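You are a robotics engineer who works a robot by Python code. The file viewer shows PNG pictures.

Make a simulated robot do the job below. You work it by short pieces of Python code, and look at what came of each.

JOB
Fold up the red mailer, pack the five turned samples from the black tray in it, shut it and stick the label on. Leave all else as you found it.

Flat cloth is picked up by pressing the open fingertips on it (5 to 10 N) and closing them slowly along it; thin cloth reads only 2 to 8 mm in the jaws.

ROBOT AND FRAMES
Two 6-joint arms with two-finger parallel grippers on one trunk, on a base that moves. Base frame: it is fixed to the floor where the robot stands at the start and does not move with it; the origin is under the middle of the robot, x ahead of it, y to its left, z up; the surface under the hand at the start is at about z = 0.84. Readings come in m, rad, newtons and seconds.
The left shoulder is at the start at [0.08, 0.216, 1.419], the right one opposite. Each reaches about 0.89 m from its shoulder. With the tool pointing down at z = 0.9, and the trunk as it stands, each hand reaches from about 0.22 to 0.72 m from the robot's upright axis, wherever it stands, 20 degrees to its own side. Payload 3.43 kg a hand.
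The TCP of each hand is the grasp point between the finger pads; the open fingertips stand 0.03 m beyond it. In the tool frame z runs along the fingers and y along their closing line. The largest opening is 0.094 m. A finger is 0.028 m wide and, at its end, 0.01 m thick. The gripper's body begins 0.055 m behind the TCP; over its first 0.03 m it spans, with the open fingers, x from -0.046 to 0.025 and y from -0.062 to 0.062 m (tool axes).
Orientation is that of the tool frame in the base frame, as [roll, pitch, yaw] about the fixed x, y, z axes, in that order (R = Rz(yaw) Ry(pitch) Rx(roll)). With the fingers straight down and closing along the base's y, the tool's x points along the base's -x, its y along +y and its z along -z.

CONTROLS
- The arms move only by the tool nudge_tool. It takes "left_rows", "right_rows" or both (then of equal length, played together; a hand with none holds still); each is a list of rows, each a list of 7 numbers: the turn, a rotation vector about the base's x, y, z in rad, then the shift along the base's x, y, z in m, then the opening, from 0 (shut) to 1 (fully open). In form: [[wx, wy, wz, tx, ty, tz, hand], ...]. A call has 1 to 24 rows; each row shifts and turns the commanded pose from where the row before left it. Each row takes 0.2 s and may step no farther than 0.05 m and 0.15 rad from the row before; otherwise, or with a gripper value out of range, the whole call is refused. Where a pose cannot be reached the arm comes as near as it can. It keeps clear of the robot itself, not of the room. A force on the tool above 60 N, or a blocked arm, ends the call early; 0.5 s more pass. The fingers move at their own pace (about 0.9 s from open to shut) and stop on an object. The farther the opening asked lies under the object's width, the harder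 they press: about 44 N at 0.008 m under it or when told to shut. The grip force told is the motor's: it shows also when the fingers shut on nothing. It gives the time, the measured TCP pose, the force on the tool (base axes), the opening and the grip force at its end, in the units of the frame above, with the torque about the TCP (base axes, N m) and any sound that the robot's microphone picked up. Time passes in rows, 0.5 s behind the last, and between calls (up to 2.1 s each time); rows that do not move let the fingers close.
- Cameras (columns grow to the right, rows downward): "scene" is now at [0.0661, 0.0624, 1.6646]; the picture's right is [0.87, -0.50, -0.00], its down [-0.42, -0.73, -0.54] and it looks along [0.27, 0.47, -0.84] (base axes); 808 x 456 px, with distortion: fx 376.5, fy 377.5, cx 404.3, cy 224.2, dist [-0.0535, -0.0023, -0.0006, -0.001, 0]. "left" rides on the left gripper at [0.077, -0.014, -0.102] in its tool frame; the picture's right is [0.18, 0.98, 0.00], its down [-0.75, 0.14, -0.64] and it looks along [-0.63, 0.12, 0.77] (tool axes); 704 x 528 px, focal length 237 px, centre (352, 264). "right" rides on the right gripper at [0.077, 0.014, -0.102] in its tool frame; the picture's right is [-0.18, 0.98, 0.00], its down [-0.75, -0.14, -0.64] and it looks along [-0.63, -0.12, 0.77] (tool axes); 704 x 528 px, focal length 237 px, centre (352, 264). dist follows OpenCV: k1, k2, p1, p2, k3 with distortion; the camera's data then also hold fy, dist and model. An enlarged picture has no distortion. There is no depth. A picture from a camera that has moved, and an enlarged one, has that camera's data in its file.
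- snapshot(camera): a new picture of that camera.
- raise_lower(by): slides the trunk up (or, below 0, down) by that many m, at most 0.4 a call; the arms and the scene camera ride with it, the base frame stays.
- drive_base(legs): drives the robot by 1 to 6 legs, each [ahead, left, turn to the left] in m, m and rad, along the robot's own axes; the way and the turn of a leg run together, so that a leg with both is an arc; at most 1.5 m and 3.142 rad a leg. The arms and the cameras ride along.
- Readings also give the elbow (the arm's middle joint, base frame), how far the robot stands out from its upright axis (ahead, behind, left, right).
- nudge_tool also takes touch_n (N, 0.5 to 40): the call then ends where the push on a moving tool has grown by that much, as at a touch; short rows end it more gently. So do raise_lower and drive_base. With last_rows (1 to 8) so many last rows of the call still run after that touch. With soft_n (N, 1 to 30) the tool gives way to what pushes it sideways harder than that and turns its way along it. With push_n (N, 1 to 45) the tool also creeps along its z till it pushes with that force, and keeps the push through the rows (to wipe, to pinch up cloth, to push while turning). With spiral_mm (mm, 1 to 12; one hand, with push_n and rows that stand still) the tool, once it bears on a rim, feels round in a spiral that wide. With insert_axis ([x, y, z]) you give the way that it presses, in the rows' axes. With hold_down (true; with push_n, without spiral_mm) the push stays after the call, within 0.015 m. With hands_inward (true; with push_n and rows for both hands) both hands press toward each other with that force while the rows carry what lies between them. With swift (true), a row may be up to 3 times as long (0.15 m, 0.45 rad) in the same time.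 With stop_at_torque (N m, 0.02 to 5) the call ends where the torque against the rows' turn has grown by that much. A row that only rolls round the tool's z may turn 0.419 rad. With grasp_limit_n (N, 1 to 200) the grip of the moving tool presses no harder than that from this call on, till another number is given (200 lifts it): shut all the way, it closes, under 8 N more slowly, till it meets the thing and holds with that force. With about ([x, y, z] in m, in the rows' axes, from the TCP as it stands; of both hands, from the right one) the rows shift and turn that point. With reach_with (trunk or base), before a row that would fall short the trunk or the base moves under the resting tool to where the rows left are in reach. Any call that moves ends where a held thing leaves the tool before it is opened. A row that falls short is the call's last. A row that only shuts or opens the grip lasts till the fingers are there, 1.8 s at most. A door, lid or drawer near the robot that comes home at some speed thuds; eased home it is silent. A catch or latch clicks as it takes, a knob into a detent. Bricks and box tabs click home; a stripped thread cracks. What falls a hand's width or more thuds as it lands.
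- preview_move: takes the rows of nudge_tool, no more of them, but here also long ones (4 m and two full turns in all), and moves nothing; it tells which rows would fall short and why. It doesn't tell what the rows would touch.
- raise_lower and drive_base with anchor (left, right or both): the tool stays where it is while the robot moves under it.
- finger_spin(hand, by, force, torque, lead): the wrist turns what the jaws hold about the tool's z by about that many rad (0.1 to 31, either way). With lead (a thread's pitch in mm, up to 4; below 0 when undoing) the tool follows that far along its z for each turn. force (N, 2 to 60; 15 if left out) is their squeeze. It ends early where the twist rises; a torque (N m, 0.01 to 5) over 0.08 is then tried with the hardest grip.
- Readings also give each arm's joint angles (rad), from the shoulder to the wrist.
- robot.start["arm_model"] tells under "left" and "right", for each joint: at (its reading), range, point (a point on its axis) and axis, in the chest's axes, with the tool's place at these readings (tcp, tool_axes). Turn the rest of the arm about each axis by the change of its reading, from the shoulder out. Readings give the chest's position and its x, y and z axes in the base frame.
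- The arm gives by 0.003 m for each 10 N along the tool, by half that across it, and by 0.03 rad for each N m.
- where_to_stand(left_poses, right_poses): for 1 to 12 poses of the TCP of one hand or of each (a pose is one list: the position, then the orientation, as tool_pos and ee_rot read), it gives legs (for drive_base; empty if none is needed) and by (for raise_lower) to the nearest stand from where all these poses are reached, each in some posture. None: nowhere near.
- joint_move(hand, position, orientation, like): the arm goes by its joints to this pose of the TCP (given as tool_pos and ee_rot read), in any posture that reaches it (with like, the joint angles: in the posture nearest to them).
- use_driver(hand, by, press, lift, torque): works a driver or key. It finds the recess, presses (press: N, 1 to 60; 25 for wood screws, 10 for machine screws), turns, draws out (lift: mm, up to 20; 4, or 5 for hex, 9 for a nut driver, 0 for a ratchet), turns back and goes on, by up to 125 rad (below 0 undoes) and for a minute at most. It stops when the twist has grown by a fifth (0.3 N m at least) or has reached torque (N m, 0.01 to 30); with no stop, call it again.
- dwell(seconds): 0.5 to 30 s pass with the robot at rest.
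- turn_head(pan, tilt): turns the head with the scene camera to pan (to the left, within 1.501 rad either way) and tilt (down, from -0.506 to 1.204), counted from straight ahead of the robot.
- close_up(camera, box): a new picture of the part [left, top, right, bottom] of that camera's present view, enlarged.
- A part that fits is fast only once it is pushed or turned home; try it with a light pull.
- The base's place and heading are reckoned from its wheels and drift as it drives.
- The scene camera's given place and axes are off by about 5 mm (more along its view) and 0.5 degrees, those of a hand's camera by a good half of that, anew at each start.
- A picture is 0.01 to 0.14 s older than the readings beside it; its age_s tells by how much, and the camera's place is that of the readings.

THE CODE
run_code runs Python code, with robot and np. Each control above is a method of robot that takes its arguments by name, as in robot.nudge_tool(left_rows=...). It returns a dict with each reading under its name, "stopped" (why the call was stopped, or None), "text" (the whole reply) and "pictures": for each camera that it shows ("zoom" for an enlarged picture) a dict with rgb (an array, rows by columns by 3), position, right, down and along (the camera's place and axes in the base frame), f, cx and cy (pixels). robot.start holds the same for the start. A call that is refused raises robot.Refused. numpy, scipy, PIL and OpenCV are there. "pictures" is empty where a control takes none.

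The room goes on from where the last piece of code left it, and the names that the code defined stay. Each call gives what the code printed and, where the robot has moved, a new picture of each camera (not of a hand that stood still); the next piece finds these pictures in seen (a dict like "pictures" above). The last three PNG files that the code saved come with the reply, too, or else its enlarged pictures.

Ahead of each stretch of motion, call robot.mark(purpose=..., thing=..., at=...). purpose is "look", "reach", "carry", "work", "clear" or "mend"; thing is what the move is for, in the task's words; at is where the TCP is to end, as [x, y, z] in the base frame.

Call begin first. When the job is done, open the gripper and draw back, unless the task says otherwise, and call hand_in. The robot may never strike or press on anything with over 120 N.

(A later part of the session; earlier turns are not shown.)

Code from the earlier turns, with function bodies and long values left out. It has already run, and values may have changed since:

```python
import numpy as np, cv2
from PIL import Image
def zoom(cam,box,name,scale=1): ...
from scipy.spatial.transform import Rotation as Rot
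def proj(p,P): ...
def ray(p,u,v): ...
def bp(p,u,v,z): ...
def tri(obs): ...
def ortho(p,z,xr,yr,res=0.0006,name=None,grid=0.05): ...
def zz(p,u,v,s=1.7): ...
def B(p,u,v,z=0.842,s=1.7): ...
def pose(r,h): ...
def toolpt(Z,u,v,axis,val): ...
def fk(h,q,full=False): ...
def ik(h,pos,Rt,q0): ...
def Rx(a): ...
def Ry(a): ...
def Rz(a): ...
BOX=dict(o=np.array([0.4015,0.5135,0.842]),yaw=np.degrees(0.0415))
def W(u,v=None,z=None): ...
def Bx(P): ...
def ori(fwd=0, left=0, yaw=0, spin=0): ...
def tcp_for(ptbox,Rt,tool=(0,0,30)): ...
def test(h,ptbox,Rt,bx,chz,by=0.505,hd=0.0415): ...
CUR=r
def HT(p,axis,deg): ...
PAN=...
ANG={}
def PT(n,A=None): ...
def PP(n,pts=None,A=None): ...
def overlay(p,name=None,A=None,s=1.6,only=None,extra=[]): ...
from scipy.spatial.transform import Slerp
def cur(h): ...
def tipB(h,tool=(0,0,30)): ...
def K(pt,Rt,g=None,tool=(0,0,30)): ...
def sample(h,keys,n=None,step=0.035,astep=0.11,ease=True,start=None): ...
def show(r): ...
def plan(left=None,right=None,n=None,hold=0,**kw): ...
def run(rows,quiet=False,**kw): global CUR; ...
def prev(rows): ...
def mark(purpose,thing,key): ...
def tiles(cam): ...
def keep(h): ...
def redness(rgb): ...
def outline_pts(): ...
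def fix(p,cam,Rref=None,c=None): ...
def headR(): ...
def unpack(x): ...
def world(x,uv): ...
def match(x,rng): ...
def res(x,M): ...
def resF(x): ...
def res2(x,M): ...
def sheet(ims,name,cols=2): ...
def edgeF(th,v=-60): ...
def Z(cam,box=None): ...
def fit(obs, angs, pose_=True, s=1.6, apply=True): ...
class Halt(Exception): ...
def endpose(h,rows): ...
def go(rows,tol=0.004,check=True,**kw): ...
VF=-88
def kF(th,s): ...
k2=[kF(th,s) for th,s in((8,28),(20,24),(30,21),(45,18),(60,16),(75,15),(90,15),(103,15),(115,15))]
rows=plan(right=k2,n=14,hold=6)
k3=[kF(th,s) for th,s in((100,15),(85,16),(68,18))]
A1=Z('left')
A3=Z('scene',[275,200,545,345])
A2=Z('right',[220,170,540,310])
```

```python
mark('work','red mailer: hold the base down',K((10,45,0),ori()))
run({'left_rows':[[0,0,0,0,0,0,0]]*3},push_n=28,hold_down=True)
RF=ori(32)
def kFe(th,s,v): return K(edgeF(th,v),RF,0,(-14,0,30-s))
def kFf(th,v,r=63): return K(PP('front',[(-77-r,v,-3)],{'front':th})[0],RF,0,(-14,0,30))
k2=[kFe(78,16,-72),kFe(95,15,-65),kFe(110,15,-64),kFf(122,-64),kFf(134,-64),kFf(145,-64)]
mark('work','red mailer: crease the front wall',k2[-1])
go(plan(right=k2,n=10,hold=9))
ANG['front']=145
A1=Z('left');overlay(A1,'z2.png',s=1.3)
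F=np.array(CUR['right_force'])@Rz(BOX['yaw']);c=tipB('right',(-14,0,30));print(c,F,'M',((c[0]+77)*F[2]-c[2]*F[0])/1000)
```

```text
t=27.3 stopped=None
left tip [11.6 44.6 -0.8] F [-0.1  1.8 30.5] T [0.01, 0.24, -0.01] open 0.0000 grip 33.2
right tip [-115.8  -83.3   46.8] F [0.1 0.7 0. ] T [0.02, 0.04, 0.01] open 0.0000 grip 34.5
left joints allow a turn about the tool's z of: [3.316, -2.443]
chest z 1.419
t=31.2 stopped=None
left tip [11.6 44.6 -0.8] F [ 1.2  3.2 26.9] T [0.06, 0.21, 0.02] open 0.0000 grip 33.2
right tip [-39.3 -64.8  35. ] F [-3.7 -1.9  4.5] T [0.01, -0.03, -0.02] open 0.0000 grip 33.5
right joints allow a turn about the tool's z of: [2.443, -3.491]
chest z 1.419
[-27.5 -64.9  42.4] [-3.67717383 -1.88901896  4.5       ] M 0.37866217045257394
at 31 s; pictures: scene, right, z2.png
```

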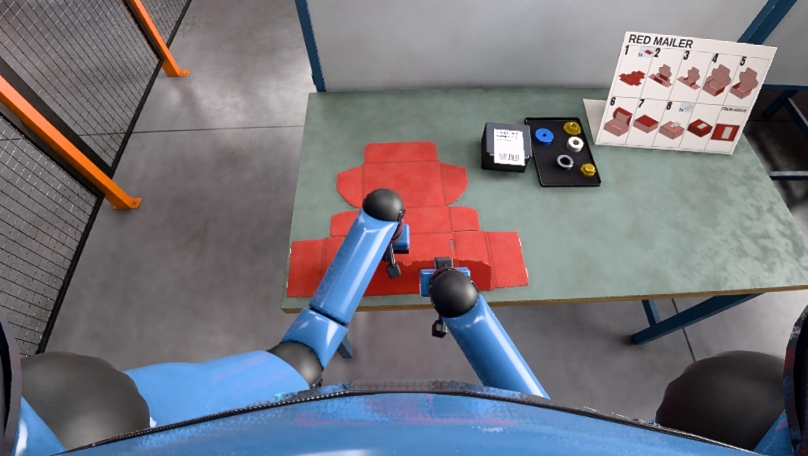

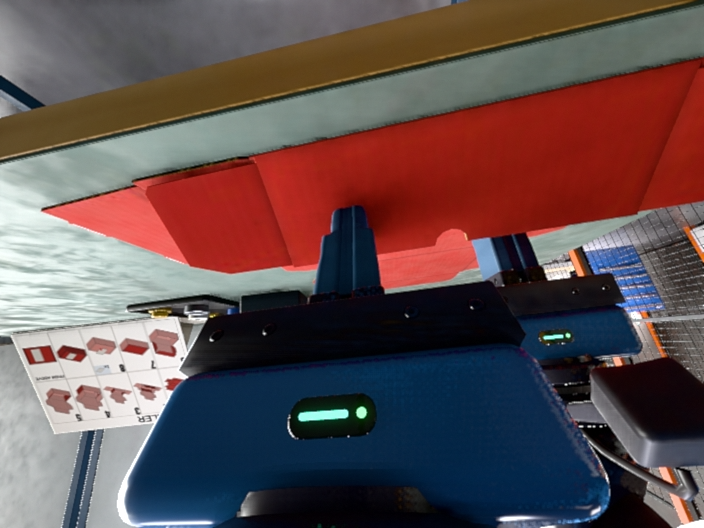

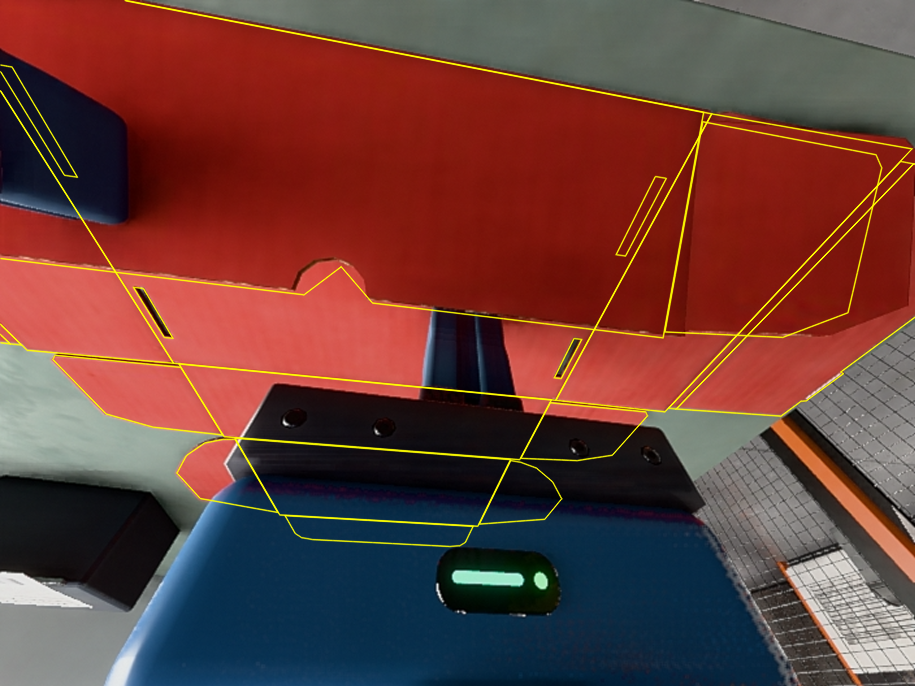

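```python
k3=[kFe(120,12,-64),kFe(95,14,-66),kFe(66,16,-70)]
mark('clear','red mailer: front wall',k3[-1])
go(plan(right=k3,n=6,hold=3))
A1=Z('left');A3=Z('scene',[275,200,545,345]);A2=Z('right',[150,130,570,330])
ANG['front']=80
overlay(A3,'z1.png');overlay(A2,'z2.png')
```

```text
t=33.7 stopped=None
left tip [11.5 44.6 -0.8] F [ 0.4  3.  27.7] T [0.09, 0.2, -0.03] open 0.0000 grip 33.9
right tip [-113.1  -70.2   45.9] F [ 0.8 -0.7  0.4] T [-0.04, 0.02, 0.01] open 0.0000 grip 34.2
right joints allow a turn about the tool's z of: [2.269, -3.665]
chest z 1.419
at 34 s; pictures: scene, right, z1.png, z2.png
```

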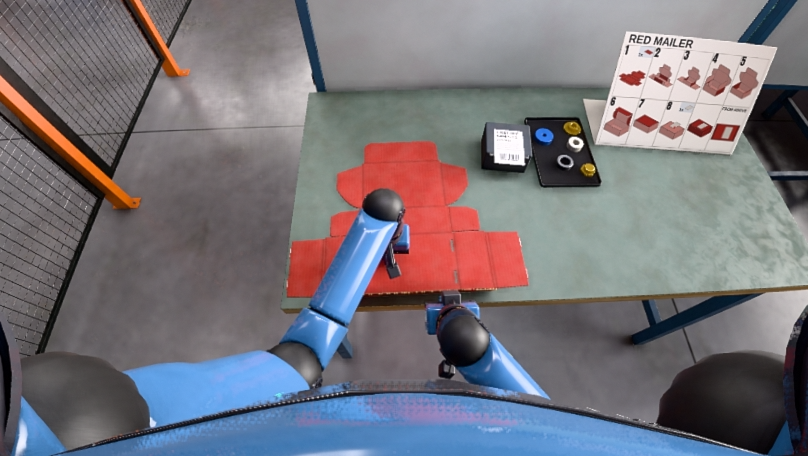

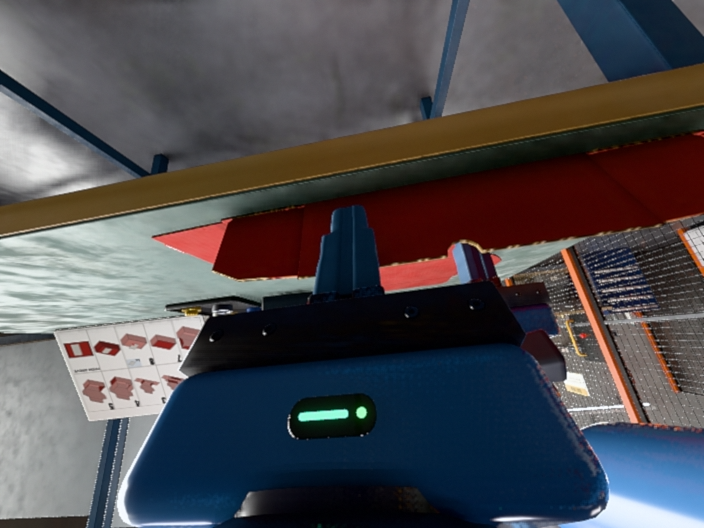

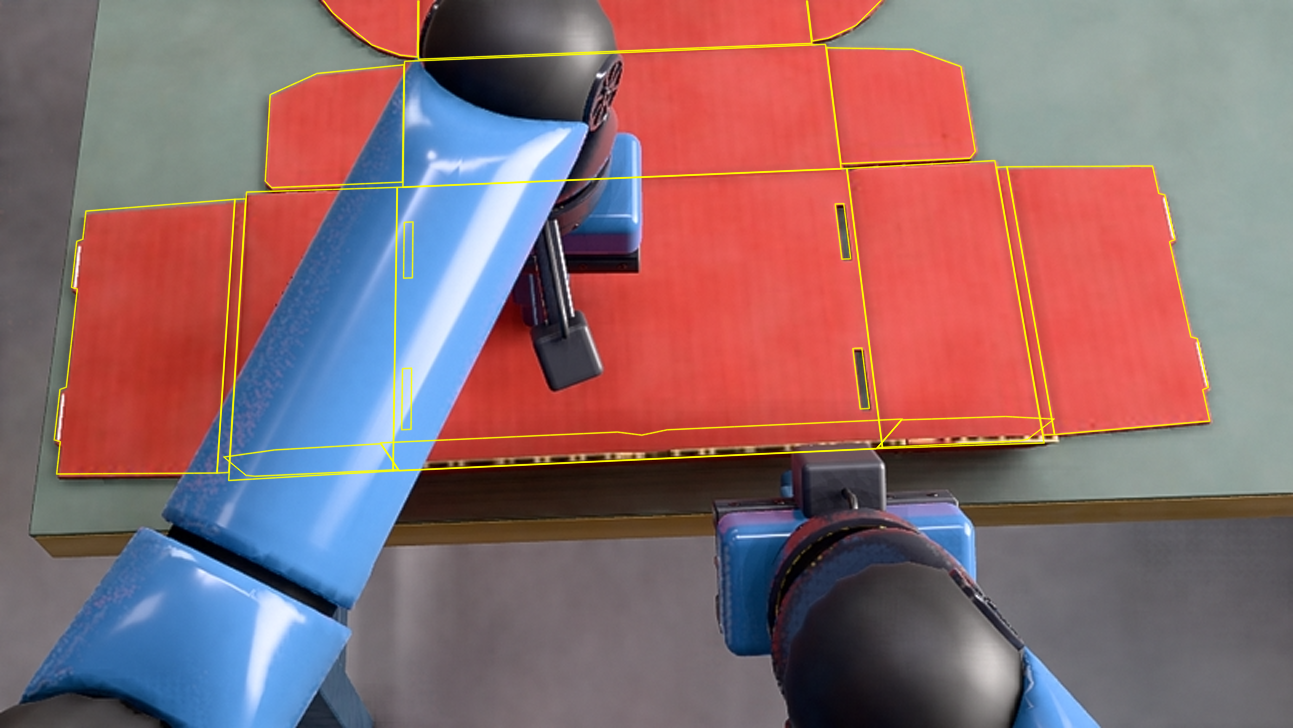

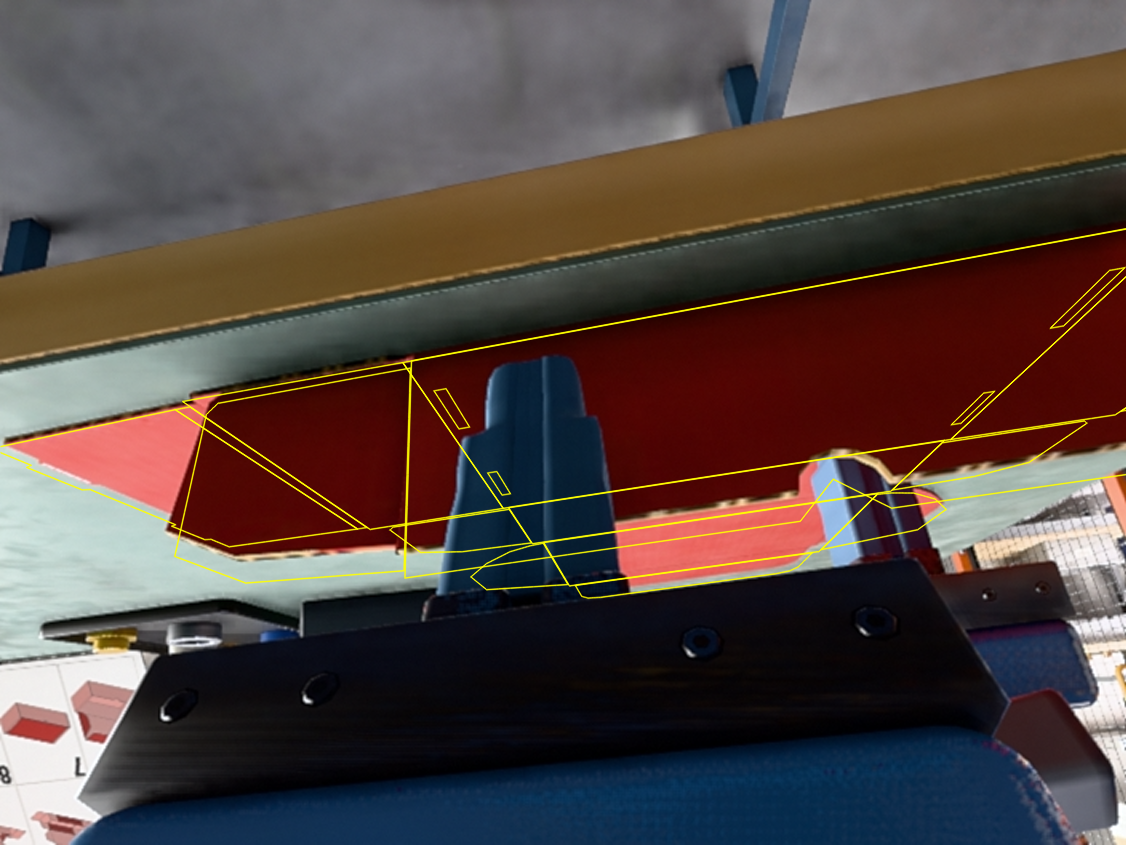

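```python
ANG['front']=72
fit([(A2,171,524,'eFR',(-136.8,-187,-1.3)),(A2,232,554,'eFR',(-149,-162.3,-1.3)),(A2,399,551,'front',(-154.5,-115,-1.3)),(A3,1057,437,'eFR',(-136.8,-187,-1.3)),(A3,668,452,'front',(-154.5,-11,-1.3))],['front'],pose_=False,apply=False)
# creases lie in the board's middle plane
for n,(par,p,ax,poly) in list(PAN.items()):
    if p is not None: PAN[n]=(par,(p[0],p[1],-1.3),ax,poly)
def axes(z,x):
    z=np.array(z,float);z/=np.linalg.norm(z);x=np.array(x,float);x-=z*(x@z);x/=np.linalg.norm(x)
    return Rz(BOX['yaw'])@np.stack([x,np.cross(z,x),z],1)
def chest(): return np.array(CUR['chest position']),np.array(CUR['chest axes']).T
def iks(h,keys,dz=0,q0=None):
    c,C=chest();q=np.array(CUR[h+'_joint angles']) if q0 is None else q0;p0,R0=cur(h)
    for k in keys:
        sl=Slerp([0,1],Rot.from_matrix([R0,k[1]]))
        for a in (0.25,0.5,0.75,1): q,e=ik(h,C.T@(p0+(k[0]-p0)*a-c-[0,0,dz]),C.T@sl(a).as_matrix(),q)
        p0,R0=k[0],k[1];print('  ',h,np.round(Bx(k[0])),np.round(q,2),round(e,3))
def cs(a): return np.cos(np.radians(a)),np.sin(np.radians(a))
def RL(roll,tilt,s=1):
    c,sn=cs(tilt);cr,sr=cs(roll)
    return axes((0,-s*c,-sn),(cr,0,sr))
def kBack(th,roll,tilt,gap=94,dv=0,r=58,v=100):
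    # pad of the rear finger on the back wall's outer face
    xo=0 if th<=roll+1 else -14
    return K(PP('back',[(77+r,v+dv,-2.6)],{'back':th})[0],RL(roll,tilt),gap/94,(xo,-gap/2,30))
kl=[K((10,120,120),ori(0,-20,spin=40)),K((100,230,90),RL(80,45)),K((135,260,14),RL(0,8),1,(0,-47,30)),K((135,140,9.4),RL(0,8),1,(0,-47,30))]+[kBack(*a,dv=40) for a in((30,30,8),(60,60,8),(90,90,8),(120,90,12,80),(148,90,16,70))]
for dz in(-0.06,-0.1):
    print(dz);iks('left',kl,dz)
    iks('right',[K((-105,-30,100),ori(18,spin=90)),K((-89,-30,38),ori(18,spin=90)),K((-89,10,48),ori(18,6,spin=90)),K((-15,60,0),ori(40))],dz)
```

```text
shift [ 0.  0. -0.] {'front': np.float64(72.9)} res [6.5 3.8 3.2 0.8 1. ]
-0.06
   left [ 10. 130. 148.] [-0.06  0.11  0.    2.1   0.42 -2.01  1.05] 0.152
   left [100. 251. 111.] [ 0.37  0.39  0.    1.48  0.84 -2.01  1.82] 0.004
   left [135. 283.  65.] [ 0.51  0.82  0.    0.22  1.2  -1.85  2.52] 0.046
   left [135. 163.  60.] [ 0.29  0.86  0.    0.03  1.31 -1.7   2.44] 0.047
   left [105. 164.  71.] [ 0.3   0.84  0.    0.03  1.3  -1.78  1.9 ] 0.151
   left [ 67. 166.  76.] [ 0.32  0.81  0.    0.03  1.29 -1.86  1.34] 0.258
   left [ 31. 170.  61.] [ 0.35  0.75  0.    0.03  1.26 -1.89  0.75] 0.305
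   left [  9. 166.  70.] [ 0.34  0.75  0.    0.03  1.22 -1.92  0.75] 0.419
   left [ -6. 165.  52.] [ 0.35  0.72  0.    0.03  1.17 -1.88  0.72] 0.448
   right [-114.  -30.  129.] [-0.7  -0.13  0.    2.38 -0.21 -2.   -1.03] 0.0
   right [-98. -30.  67.] [-0.67 -0.18  0.    2.21 -0.18 -1.78 -1.01] 0.0
   right [-98.   7.  76.] [-0.71 -0.14  0.    2.21 -0.11 -1.76 -0.93] 0.0
   right [-34.  60.  23.] [-0.9  -0.07  0.    1.85 -0.52 -1.31  0.86] 0.0
-0.1
   left [ 10. 130. 148.] [-0.05  0.12  0.    2.18  0.46 -2.01  1.09] 0.251
   left [100. 251. 111.] [ 0.37  0.39  0.    1.59  0.89 -2.01  1.91] 0.086
   left [135. 283.  65.] [ 0.5   0.7   0.    0.57  1.28 -1.95  2.75] 0.0
   left [135. 163.  60.] [ 0.29  0.5   0.    0.92  1.39 -1.79  2.95] 0.0
   left [105. 164.  71.] [ 0.31  0.38  0.    1.14  1.41 -1.82  2.54] 0.0
   left [ 67. 166.  76.] [ 0.34  0.26  0.    1.33  1.43 -1.86  2.08] 0.0
   left [ 31. 170.  61.] [ 0.37  0.17  0.    1.41  1.43 -1.89  1.53] 0.0
   left [  9. 166.  70.] [ 0.37  0.1   0.    1.57  1.38 -1.91  1.6 ] 0.0
   left [ -6. 165.  52.] [ 0.37  0.05  0.    1.61  1.31 -1.91  1.58] 0.0
   right [-114.  -30.  129.] [-0.7  -0.12  0.    2.47 -0.22 -2.01 -1.05] 0.097
   right [-98. -30.  67.] [-0.67 -0.13  0.    2.3  -0.19 -1.91 -1.04] 0.0
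   right [-98.   7.  76.] [-0.71 -0.09  0.    2.29 -0.12 -1.9  -0.94] 0.0
   right [-34.  60.  23.] [-0.9  -0.05  0.    1.96 -0.51 -1.42  0.8 ] 0.0
at 34 s; pictures: none, as the robot has not moved
```

```python
ANG['front']=72.9
RP=ori(17,spin=90)
gpt=PP('front',[(-77-40,-45,-1.3)])[0];top=PP('front',[(-77-100,-45,-1.3)])[0]
kR=[K((-128,-62,88),ori(28,spin=35),0.2),K(top,RP,0.45),K(gpt,RP,0.4)]
kL=[K((12,60,45),ori(0,-5,spin=8),0.1),K((60,150,110),ori(0,-35,spin=70),0.5),K((110,235,140),RL(45,25),0.9),K((135,252,112),RL(8,8),1,(0,-47,30))]
iks('left',kL);iks('right',kR)
rows=plan(kL,kR,astep=0.15,step=0.045)
a=np.array(rows['left_rows']);print(len(a),np.linalg.norm(a[:,:3],axis=1).max(),np.linalg.norm(a[:,3:6],axis=1).max())
print(robot.preview_move(**{k:v[:24] for k,v in rows.items()})['text'])
```

```text
left [12. 63. 75.] [-0.36  0.16  0.    1.7   0.08 -1.83  0.57] 0.0
   left [ 60. 167. 135.] [ 0.15  0.22  0.    1.7   0.65 -1.91  1.35] 0.0
   left [110. 262. 153.] [ 0.46  0.47  0.    1.12  1.11 -1.95  2.25] 0.0
   left [129. 275. 162.] [ 0.5   0.65  0.    0.66  1.3  -1.96  2.66] 0.0
   right [-142.  -62.  114.] [-0.76 -0.44  0.    2.33 -0.31 -1.51  0.06] 0.0
   right [-115.  -45.  123.] [-0.65 -0.24  0.    2.26 -0.17 -1.77 -1.03] 0.0
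   right [-98. -45.  66.] [-0.61 -0.23  0.    2.07 -0.16 -1.58 -1.03] 0.0
26 0.17281491358079257 0.02389280039887651
every row is in reach
at 34 s; pictures: scene
```

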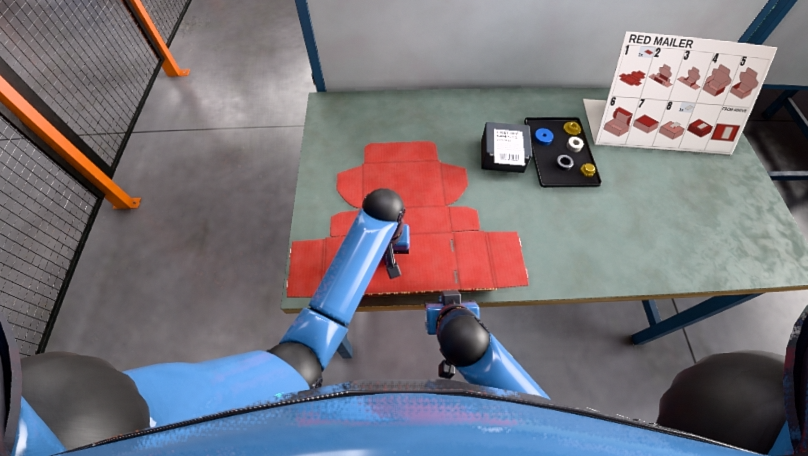

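```python
rows=plan(kL,kR,n=24,ease=False,astep=0.15,step=0.045)
a=np.array(rows['left_rows']);print(np.linalg.norm(a[:,:3],axis=1).max())
mark('reach','red mailer: front wall, and left end of the back wall',kR[-1])
go(rows,tol=0.012)
print(tipB('left',(0,-47,30)))
```

```text
0.13902844377401324
t=40.0 stopped=None
left tip [125.1 246.2 145.2] F [-0.1 -0.2  0.7] T [-0.03, -0.03, 0.01] open 0.0919 grip 0.1
right tip [-91.8 -44.6  37.8] F [-0.3  0.6 -0.3] T [0.03, 0.02, -0.01] open 0.0382 grip 0.0
left joints allow a turn about the tool's z of: [5.585, -0.349]
right joints allow a turn about the tool's z of: [4.014, -1.92]
chest z 1.419
Traceback (most recent call last):
  File "code34", line 5, in <module>
    go(rows,tol=0.012)
    ~~^^^^^^^^^^^^^^^^
  File "code25", line 16, in go
    if e>tol: raise Halt('%s off by %.4f'%(h,e))
              ^^^^^^^^^^^^^^^^^^^^^^^^^^^^^^^^^^
Halt: left off by 0.0137
at 40 s; pictures: scene, right, left
```

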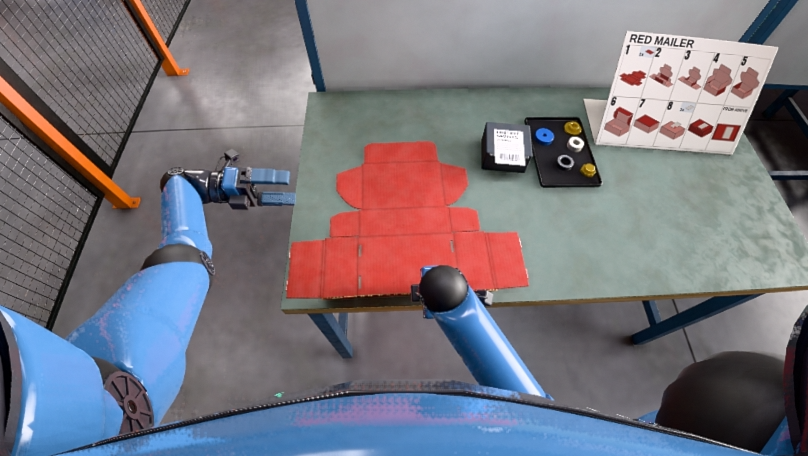

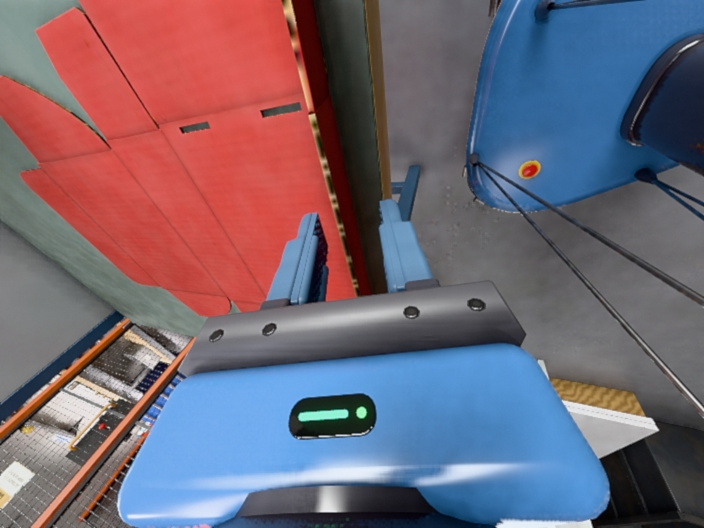

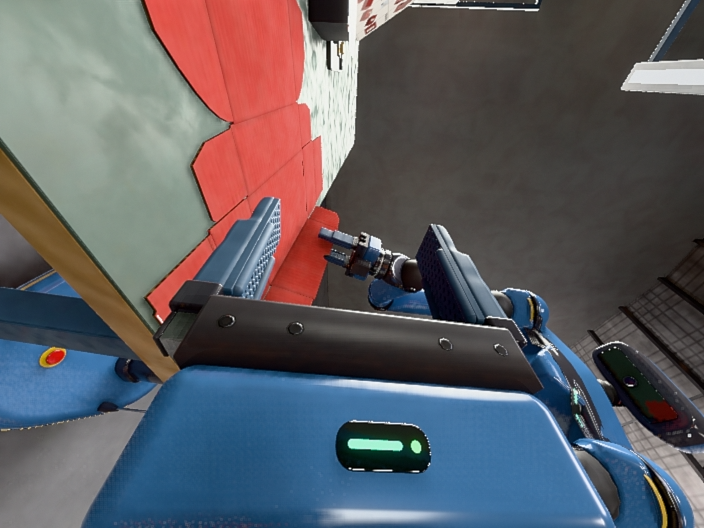

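```python
print(tipB('left',(0,-47,30)))
mark('reach','red mailer: pinch the front wall',K(gpt,RP))
rows=plan(right=[K(gpt,RP,0.0)],n=4,hold=2)
go(rows,grasp_limit_n=30)
robot.mark(purpose='reach',thing='red mailer: left end of the back wall',at=[float(a) for a in cur('left')[0]-[0,0,0.08]])
CUR=robot.raise_lower(by=-0.08,anchor='right');show(CUR)
print(tipB('left',(0,-47,30)))
```

```text
[131.8 252.2  99.1]
t=42.2 stopped=None
left tip [125.2 246.2 145.2] F [ 1.  -0.1  0.7] T [0.02, -0.02, -0.03] open 0.0919 grip 0.1
right tip [-86.8 -44.9  35.6] F [ 0.7 -0.3  0.9] T [0.0, 0.01, 0.05] open 0.0067 grip 36.6
right joints allow a turn about the tool's z of: [4.014, -1.92]
chest z 1.419
t=44.0 stopped=None
left tip [127.1 246.8  65.8] F [-0.2  0.   0.7] T [0.0, -0.01, 0.0] open 0.0919 grip 0.1
right tip [-86.5 -44.8  35.7] F [ 0.7 -0.2  0.3] T [-0.03, 0.03, 0.03] open 0.0067 grip 37.1
chest z 1.339
[133.9 252.9  19.7]
at 44 s; pictures: scene, right, left
```

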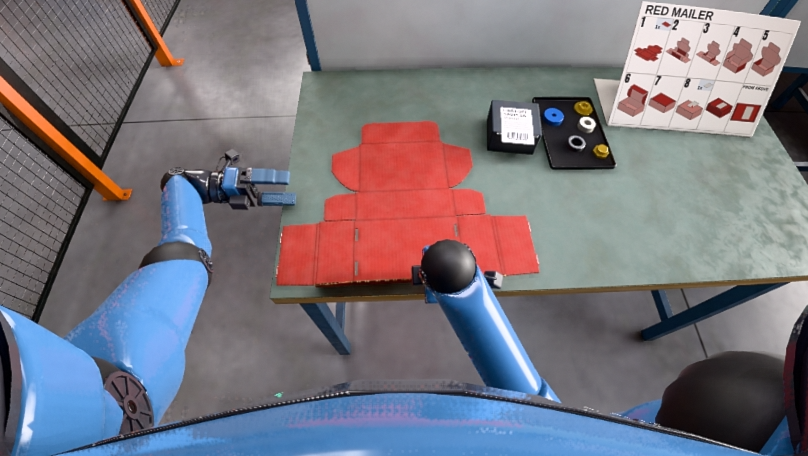

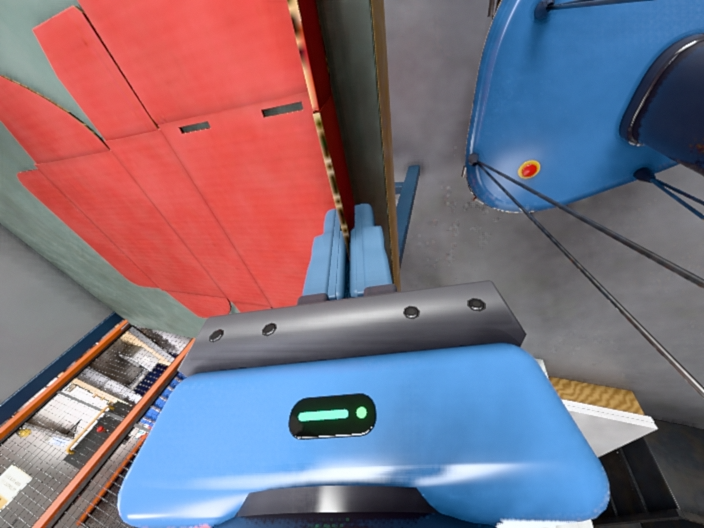

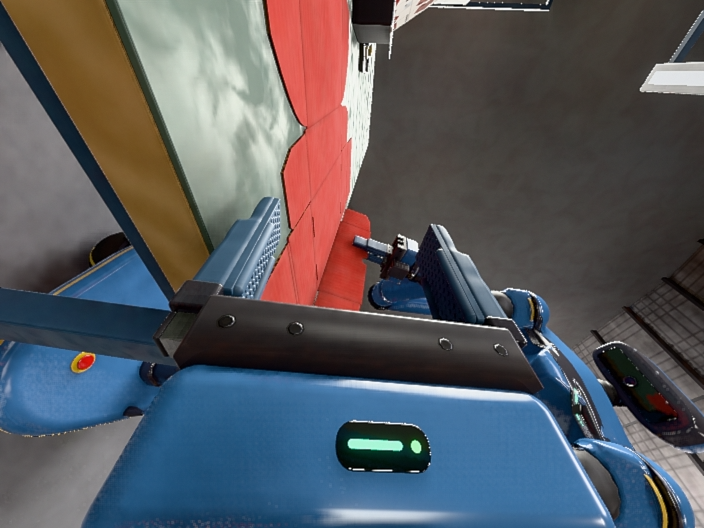

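```python
A2=Z('right',[280,185,420,300]);Image.fromarray(A2['rgb']).resize((1126,845)).save('z1.png')
A1=Z('left',[200,60,440,320]);overlay(A1,'z2.png',s=1.4)
A3=Z('scene',[265,110,555,310]);overlay(A3,'z3.png')
```

```text
at 44 s; pictures: z1.png, z2.png, z3.png
```

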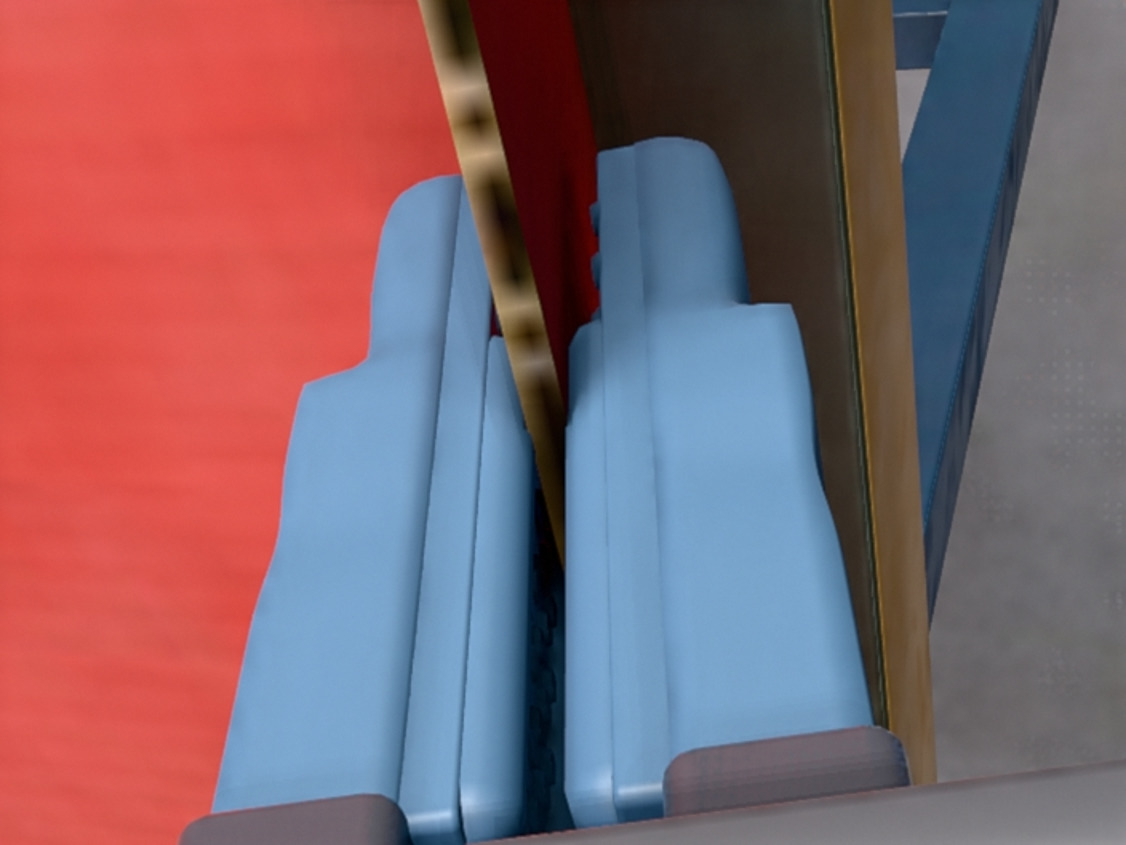

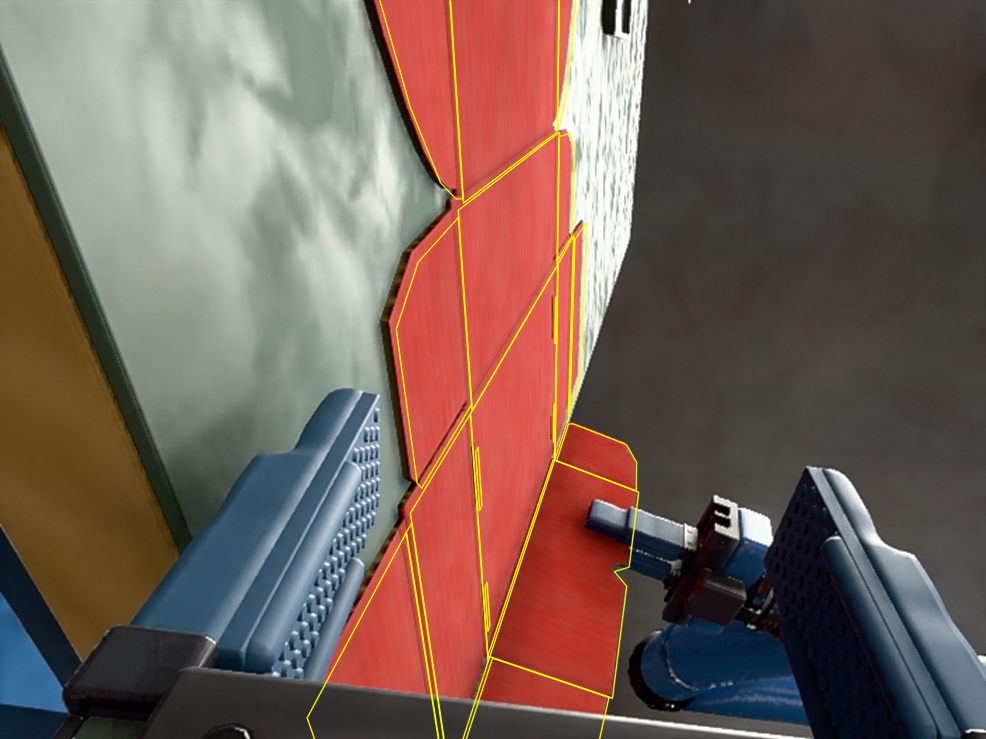

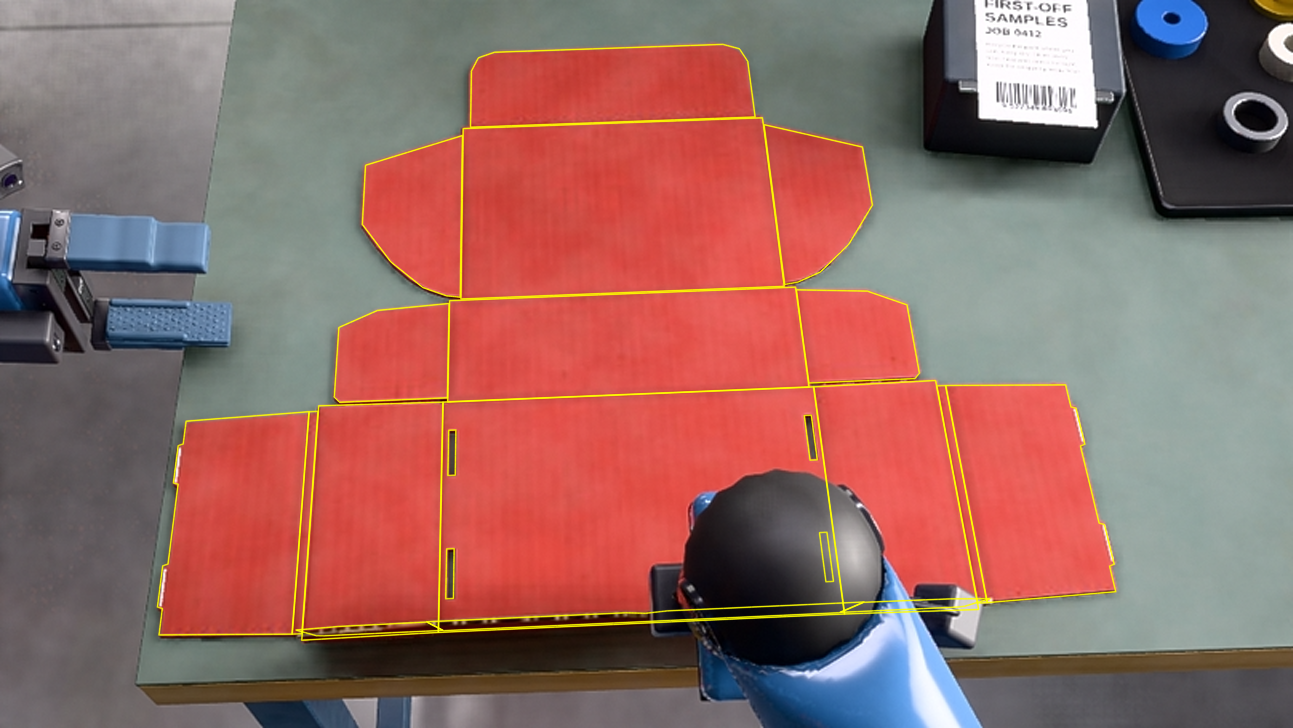

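```python
def boxT(rollx=0,shift=(0,0,0),piv=(0,-118,-2.6)):
    # world transform for a roll about the box's u axis through piv, then a shift (box mm)
    Rb=Rz(BOX['yaw']);Rw=Rb@Rx(rollx)@Rb.T;c=W(piv)
    return lambda p,R:(Rw@(p-c)+c+Rb@np.array(shift)/1000,Rw@R)
G0=cur('right')
kR=[(*boxT(3,(0,8,1))(*G0),None),(*boxT(7,(0,40,1))(*G0),None)]
kL=[K((133,250,12),RL(8,8),1,(0,-47,30))]
mark('work','red mailer: tip the blank to get under the back wall',kR[-1])
go(plan(kL,kR,n=7,hold=1))
print(tipB('left',(0,-47,30)))
A1=Z('left',[200,60,440,320]);Image.fromarray(A1['rgb']).save('z2.png')
```

```text
t=45.9 stopped=None
left tip [125.3 243.9  56.9] F [-0.1  0.2 -0.5] T [-0.04, -0.01, 0.04] open 0.0919 grip 0.1
right tip [-85.7 -10.2  46. ] F [-0.6 -0.6  2.2] T [-0.57, -0.12, 0.03] open 0.0067 grip 36.9
left joints allow a turn about the tool's z of: [5.585, -0.349]
right joints allow a turn about the tool's z of: [4.014, -1.92]
chest z 1.339
[131.7 250.4  10.8]
at 46 s; pictures: scene, right, left, z2.png
```

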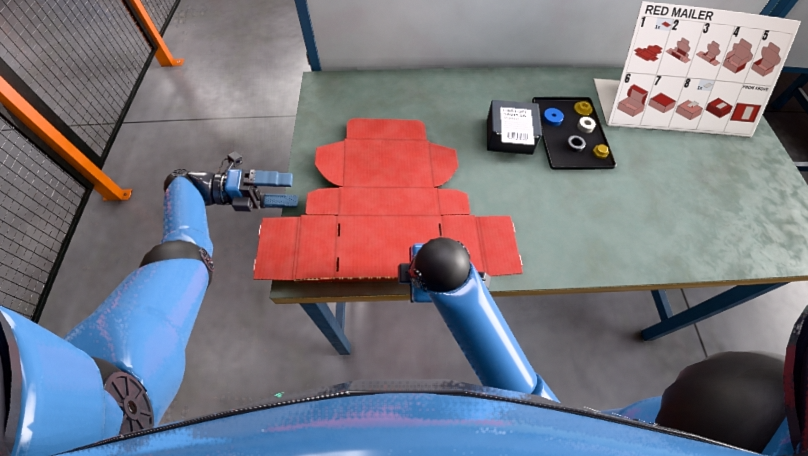

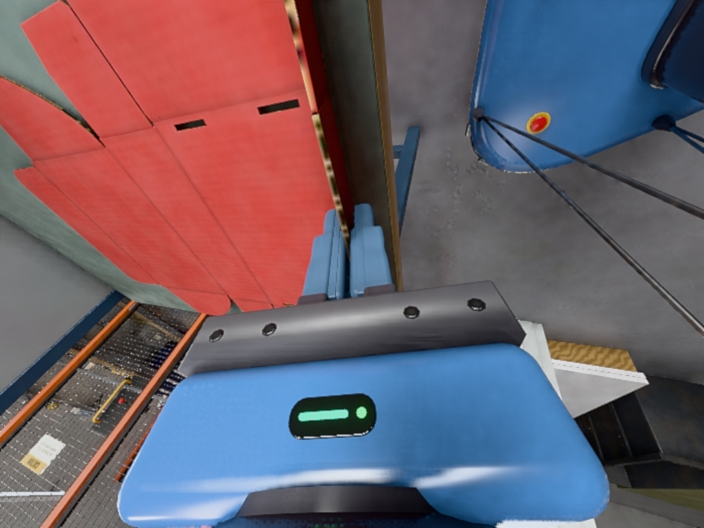

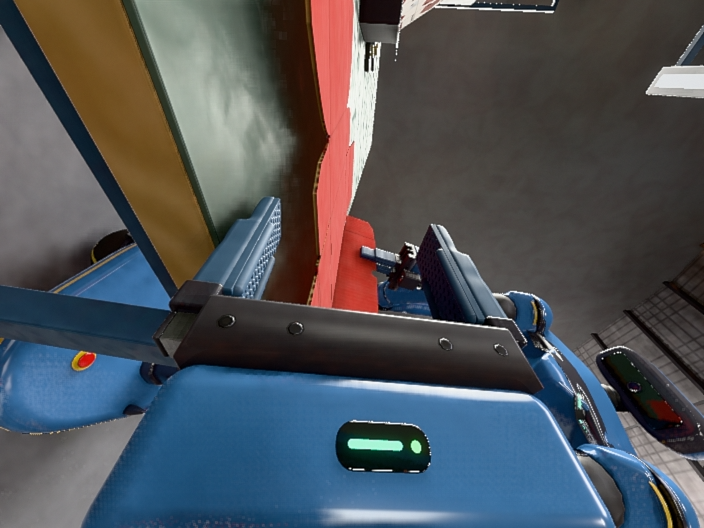

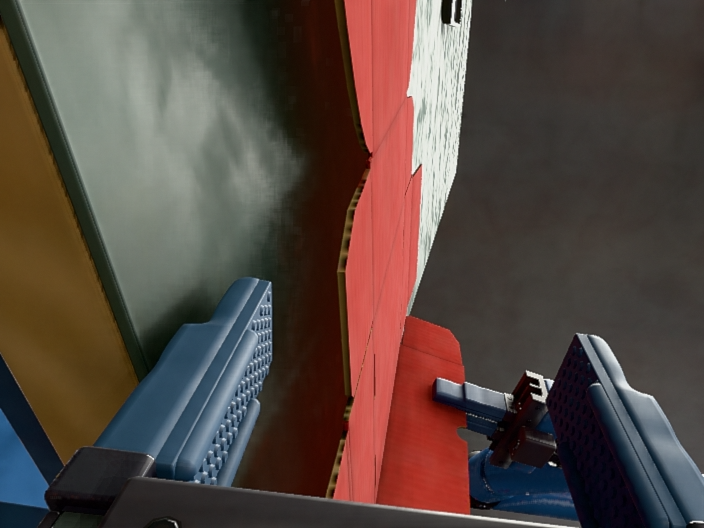

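```python
def onplane(p,u,v,axis,val,s=1.0):
    o=Bx(p['position']);d=ray(p,(u+.5)/s-.5,(v+.5)/s-.5)@Rz(BOX['yaw']);return np.round(o+d*(val-o[axis])/d[axis],1)
print(onplane(A1,345,271,1,224),onplane(A1,350,396,1,224))
A3=Z('scene',[240,110,530,310]);Image.fromarray(A3['rgb']).resize((1293,730)).save('z3.png');print(A3['rgb'].shape)
```

```text
[141.  224.   29.9] [ 88.  224.   29.7]
(455, 808, 3)
at 46 s; pictures: z3.png
```

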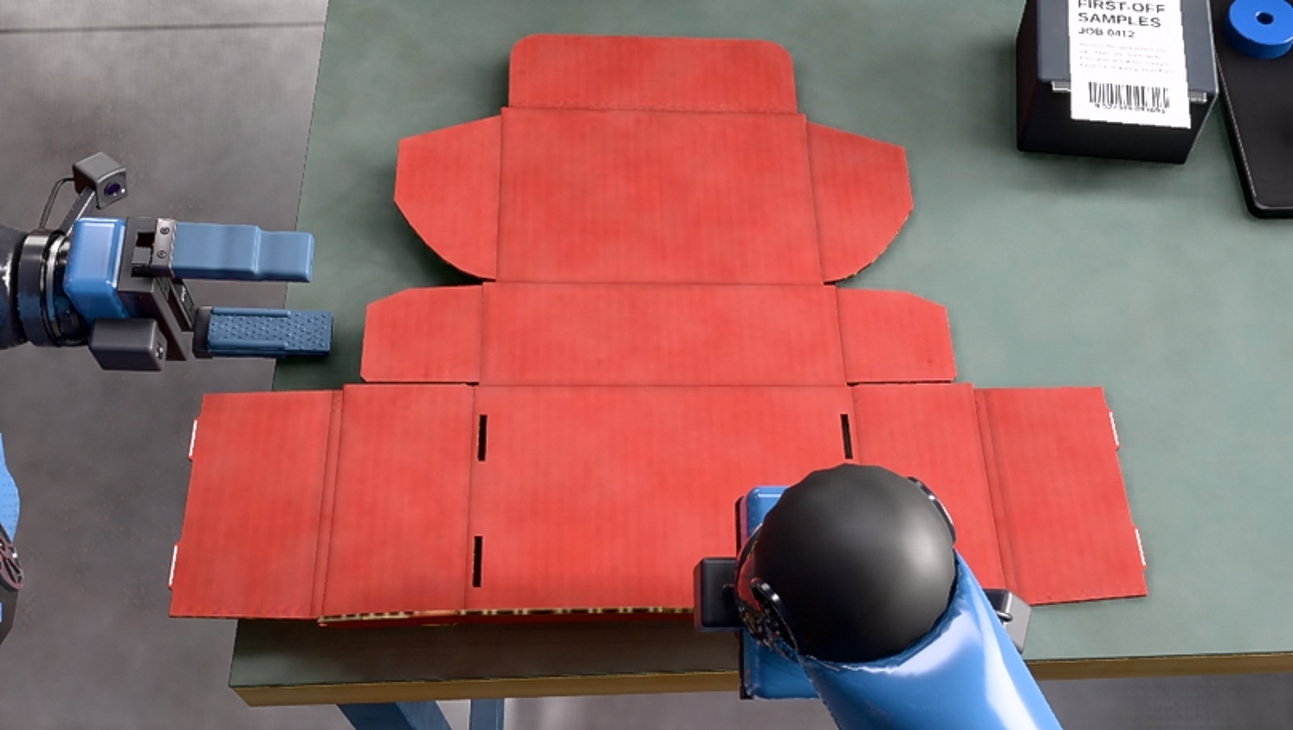

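```python
def PT(n,A=None):
    A=ANG if A is None else A
    par,p,ax,_=PAN[n]
    if par is None: return HT((0,-118,-2.6),(1,0,0),A.get('roll',0))@HT((-77,0,-2.6),(0,-1,0),A.get('pitch',0))
    return PT(par,A) if p is None else PT(par,A)@HT(p,ax,A.get(n,0))
ANG['roll']=6
k=1.6
fit([(A3,170,616,'iL',(-70.8,279)),(A3,203,395,'iL',(70.8,279)),(A3,1102,387,'iR',(70.8,-279)),(A3,1147,595,'iR',(-70.8,-279)),(A3,502,108,'lid',(303,107.5)),(A3,806,115,'lid',(303,-107.5)),(A3,367,304,'eBL',(136.8,187)),(A3,947,307,'eBR',(136.8,-187)),
 (A1,345*k+.3,271*k+.3,'eBL',(136.8,187)),(A1,350*k+.3,396*k+.3,'eBL',(84,187)),(A1,413*k,97*k,'eBR',(136.8,-187)),(A1,421*k,165*k,'iR',(70.8,-279))],['roll','oR','oL'])
print(BOX,PP('eBL',[(136.8,187,-2.6),(135,115,-2.6)]),tipB('left',(0,-47,30)),tipB('right'))
```

```text
shift [-0.58 35.16  0.26] {'roll': np.float64(5.3), 'oR': np.float64(4.2), 'oL': np.float64(-0.8)} res [ 2.3  2.5  2.1  3.1  0.4  1.   1.8  2.3  1.5  0.8 10.7  2.7]
{'o': array([0.39914882, 0.54715626, 0.844     ]), 'yaw': np.float64(5.223240849960812)} [[136.8        185.71014435  25.42049637]
 [135.         114.01463487  18.80582182]] [130.2 214.7  10.8] [-88.4 -44.9  46. ]
at 46 s; pictures: none, as the robot has not moved
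```

```python
fit([(A3,170,616,'iL',(-70.8,279)),(A3,203,395,'iL',(70.8,279)),(A3,1102,387,'iR',(70.8,-279)),(A3,1147,595,'iR',(-70.8,-279)),(A3,502,108,'lid',(303,107.5)),(A3,806,115,'lid',(303,-107.5)),(A3,367,304,'eBL',(136.8,187)),(A3,947,307,'eBR',(136.8,-187)),
 (A1,345*k+.3,271*k+.3,'eBL',(136.8,187)),(A1,350*k+.3,396*k+.3,'eBL',(84,187)),(A1,421*k,165*k,'iR',(70.8,-279))],['roll','oR','oL','pitch','back'])
print(BOX,PP('eBL',[(136.8,187,-2.6),(135,115,-2.6)]),tipB('left',(0,-47,30)),tipB('right'))
overlay(A3,'z1.png');overlay(A1,'z2.png',s=1.3)
```

```text
shift [-1.42  0.76 -0.22] {'roll': np.float64(4.8), 'oR': np.float64(3.3), 'oL': np.float64(-0.5), 'pitch': np.float64(1.3), 'back': np.float64(-1.5)} res [1.3 1.8 0.6 0.9 0.5 0.4 1.3 1.5 2.  0.9 1. ]
{'o': array([0.39772723, 0.54791213, 0.844     ]), 'yaw': np.float64(5.0051697706442395)} [[136.72924796 185.66364479  26.09665402]
 [134.92925887 113.9157711   20.07646627]] [130.7 214.4  10.8] [-86.8 -46.1  46. ]
at 46 s; pictures: z1.png, z2.png
```

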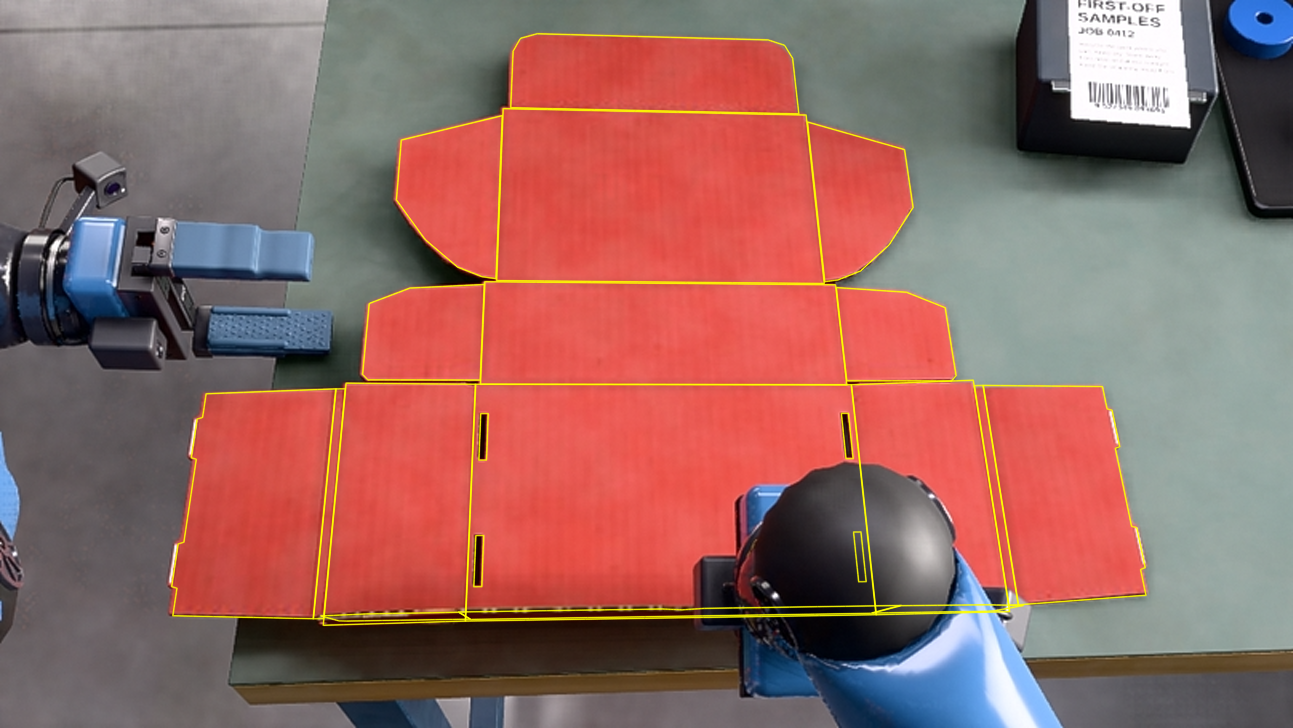

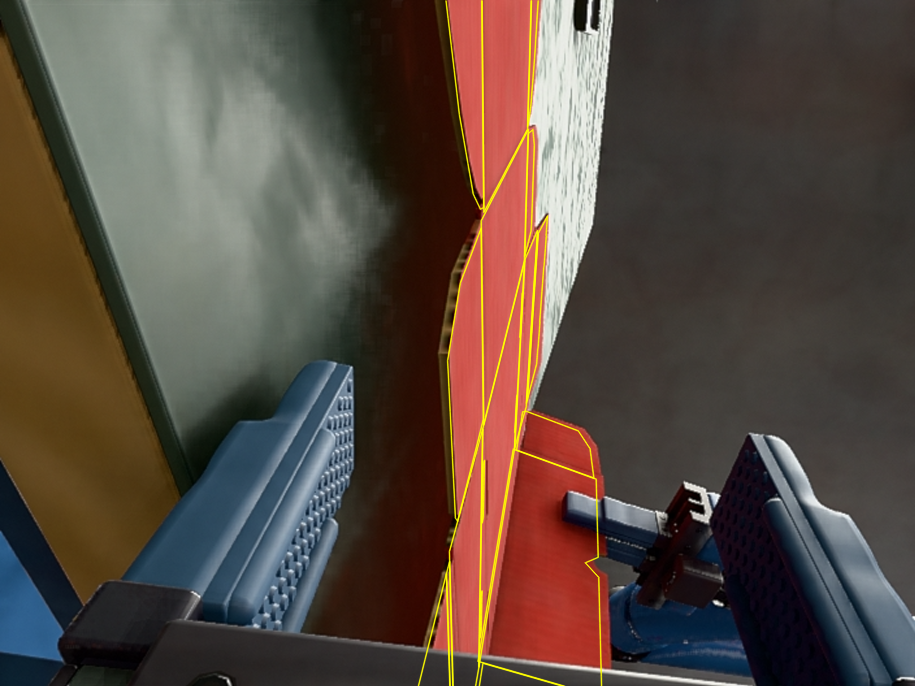

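```python
kL=[K((134,107,10.5),RL(8,8),1,(0,-47,30))]
mark('reach','red mailer: under the back wall',kL[-1])
go(plan(kL,n=6,hold=1))
print(tipB('left',(0,-47,30)))
A3=Z('scene',[250,140,410,240]);overlay(A3,'z1.png')
```

```text
t=47.4 stopped=None
left tip [128.1  99.8  56.2] F [ 0.6 -0.4  0.5] T [-0.01, 0.0, 0.01] open 0.0919 grip 0.0
right tip [-86.7 -46.   46.2] F [-0.5  0.7  2.3] T [-0.53, -0.13, 0.01] open 0.0067 grip 37.0
left joints allow a turn about the tool's z of: [5.76, -0.175]
chest z 1.339
[134.3 106.4  10.1]
at 47 s; pictures: scene, left, z1.png
```

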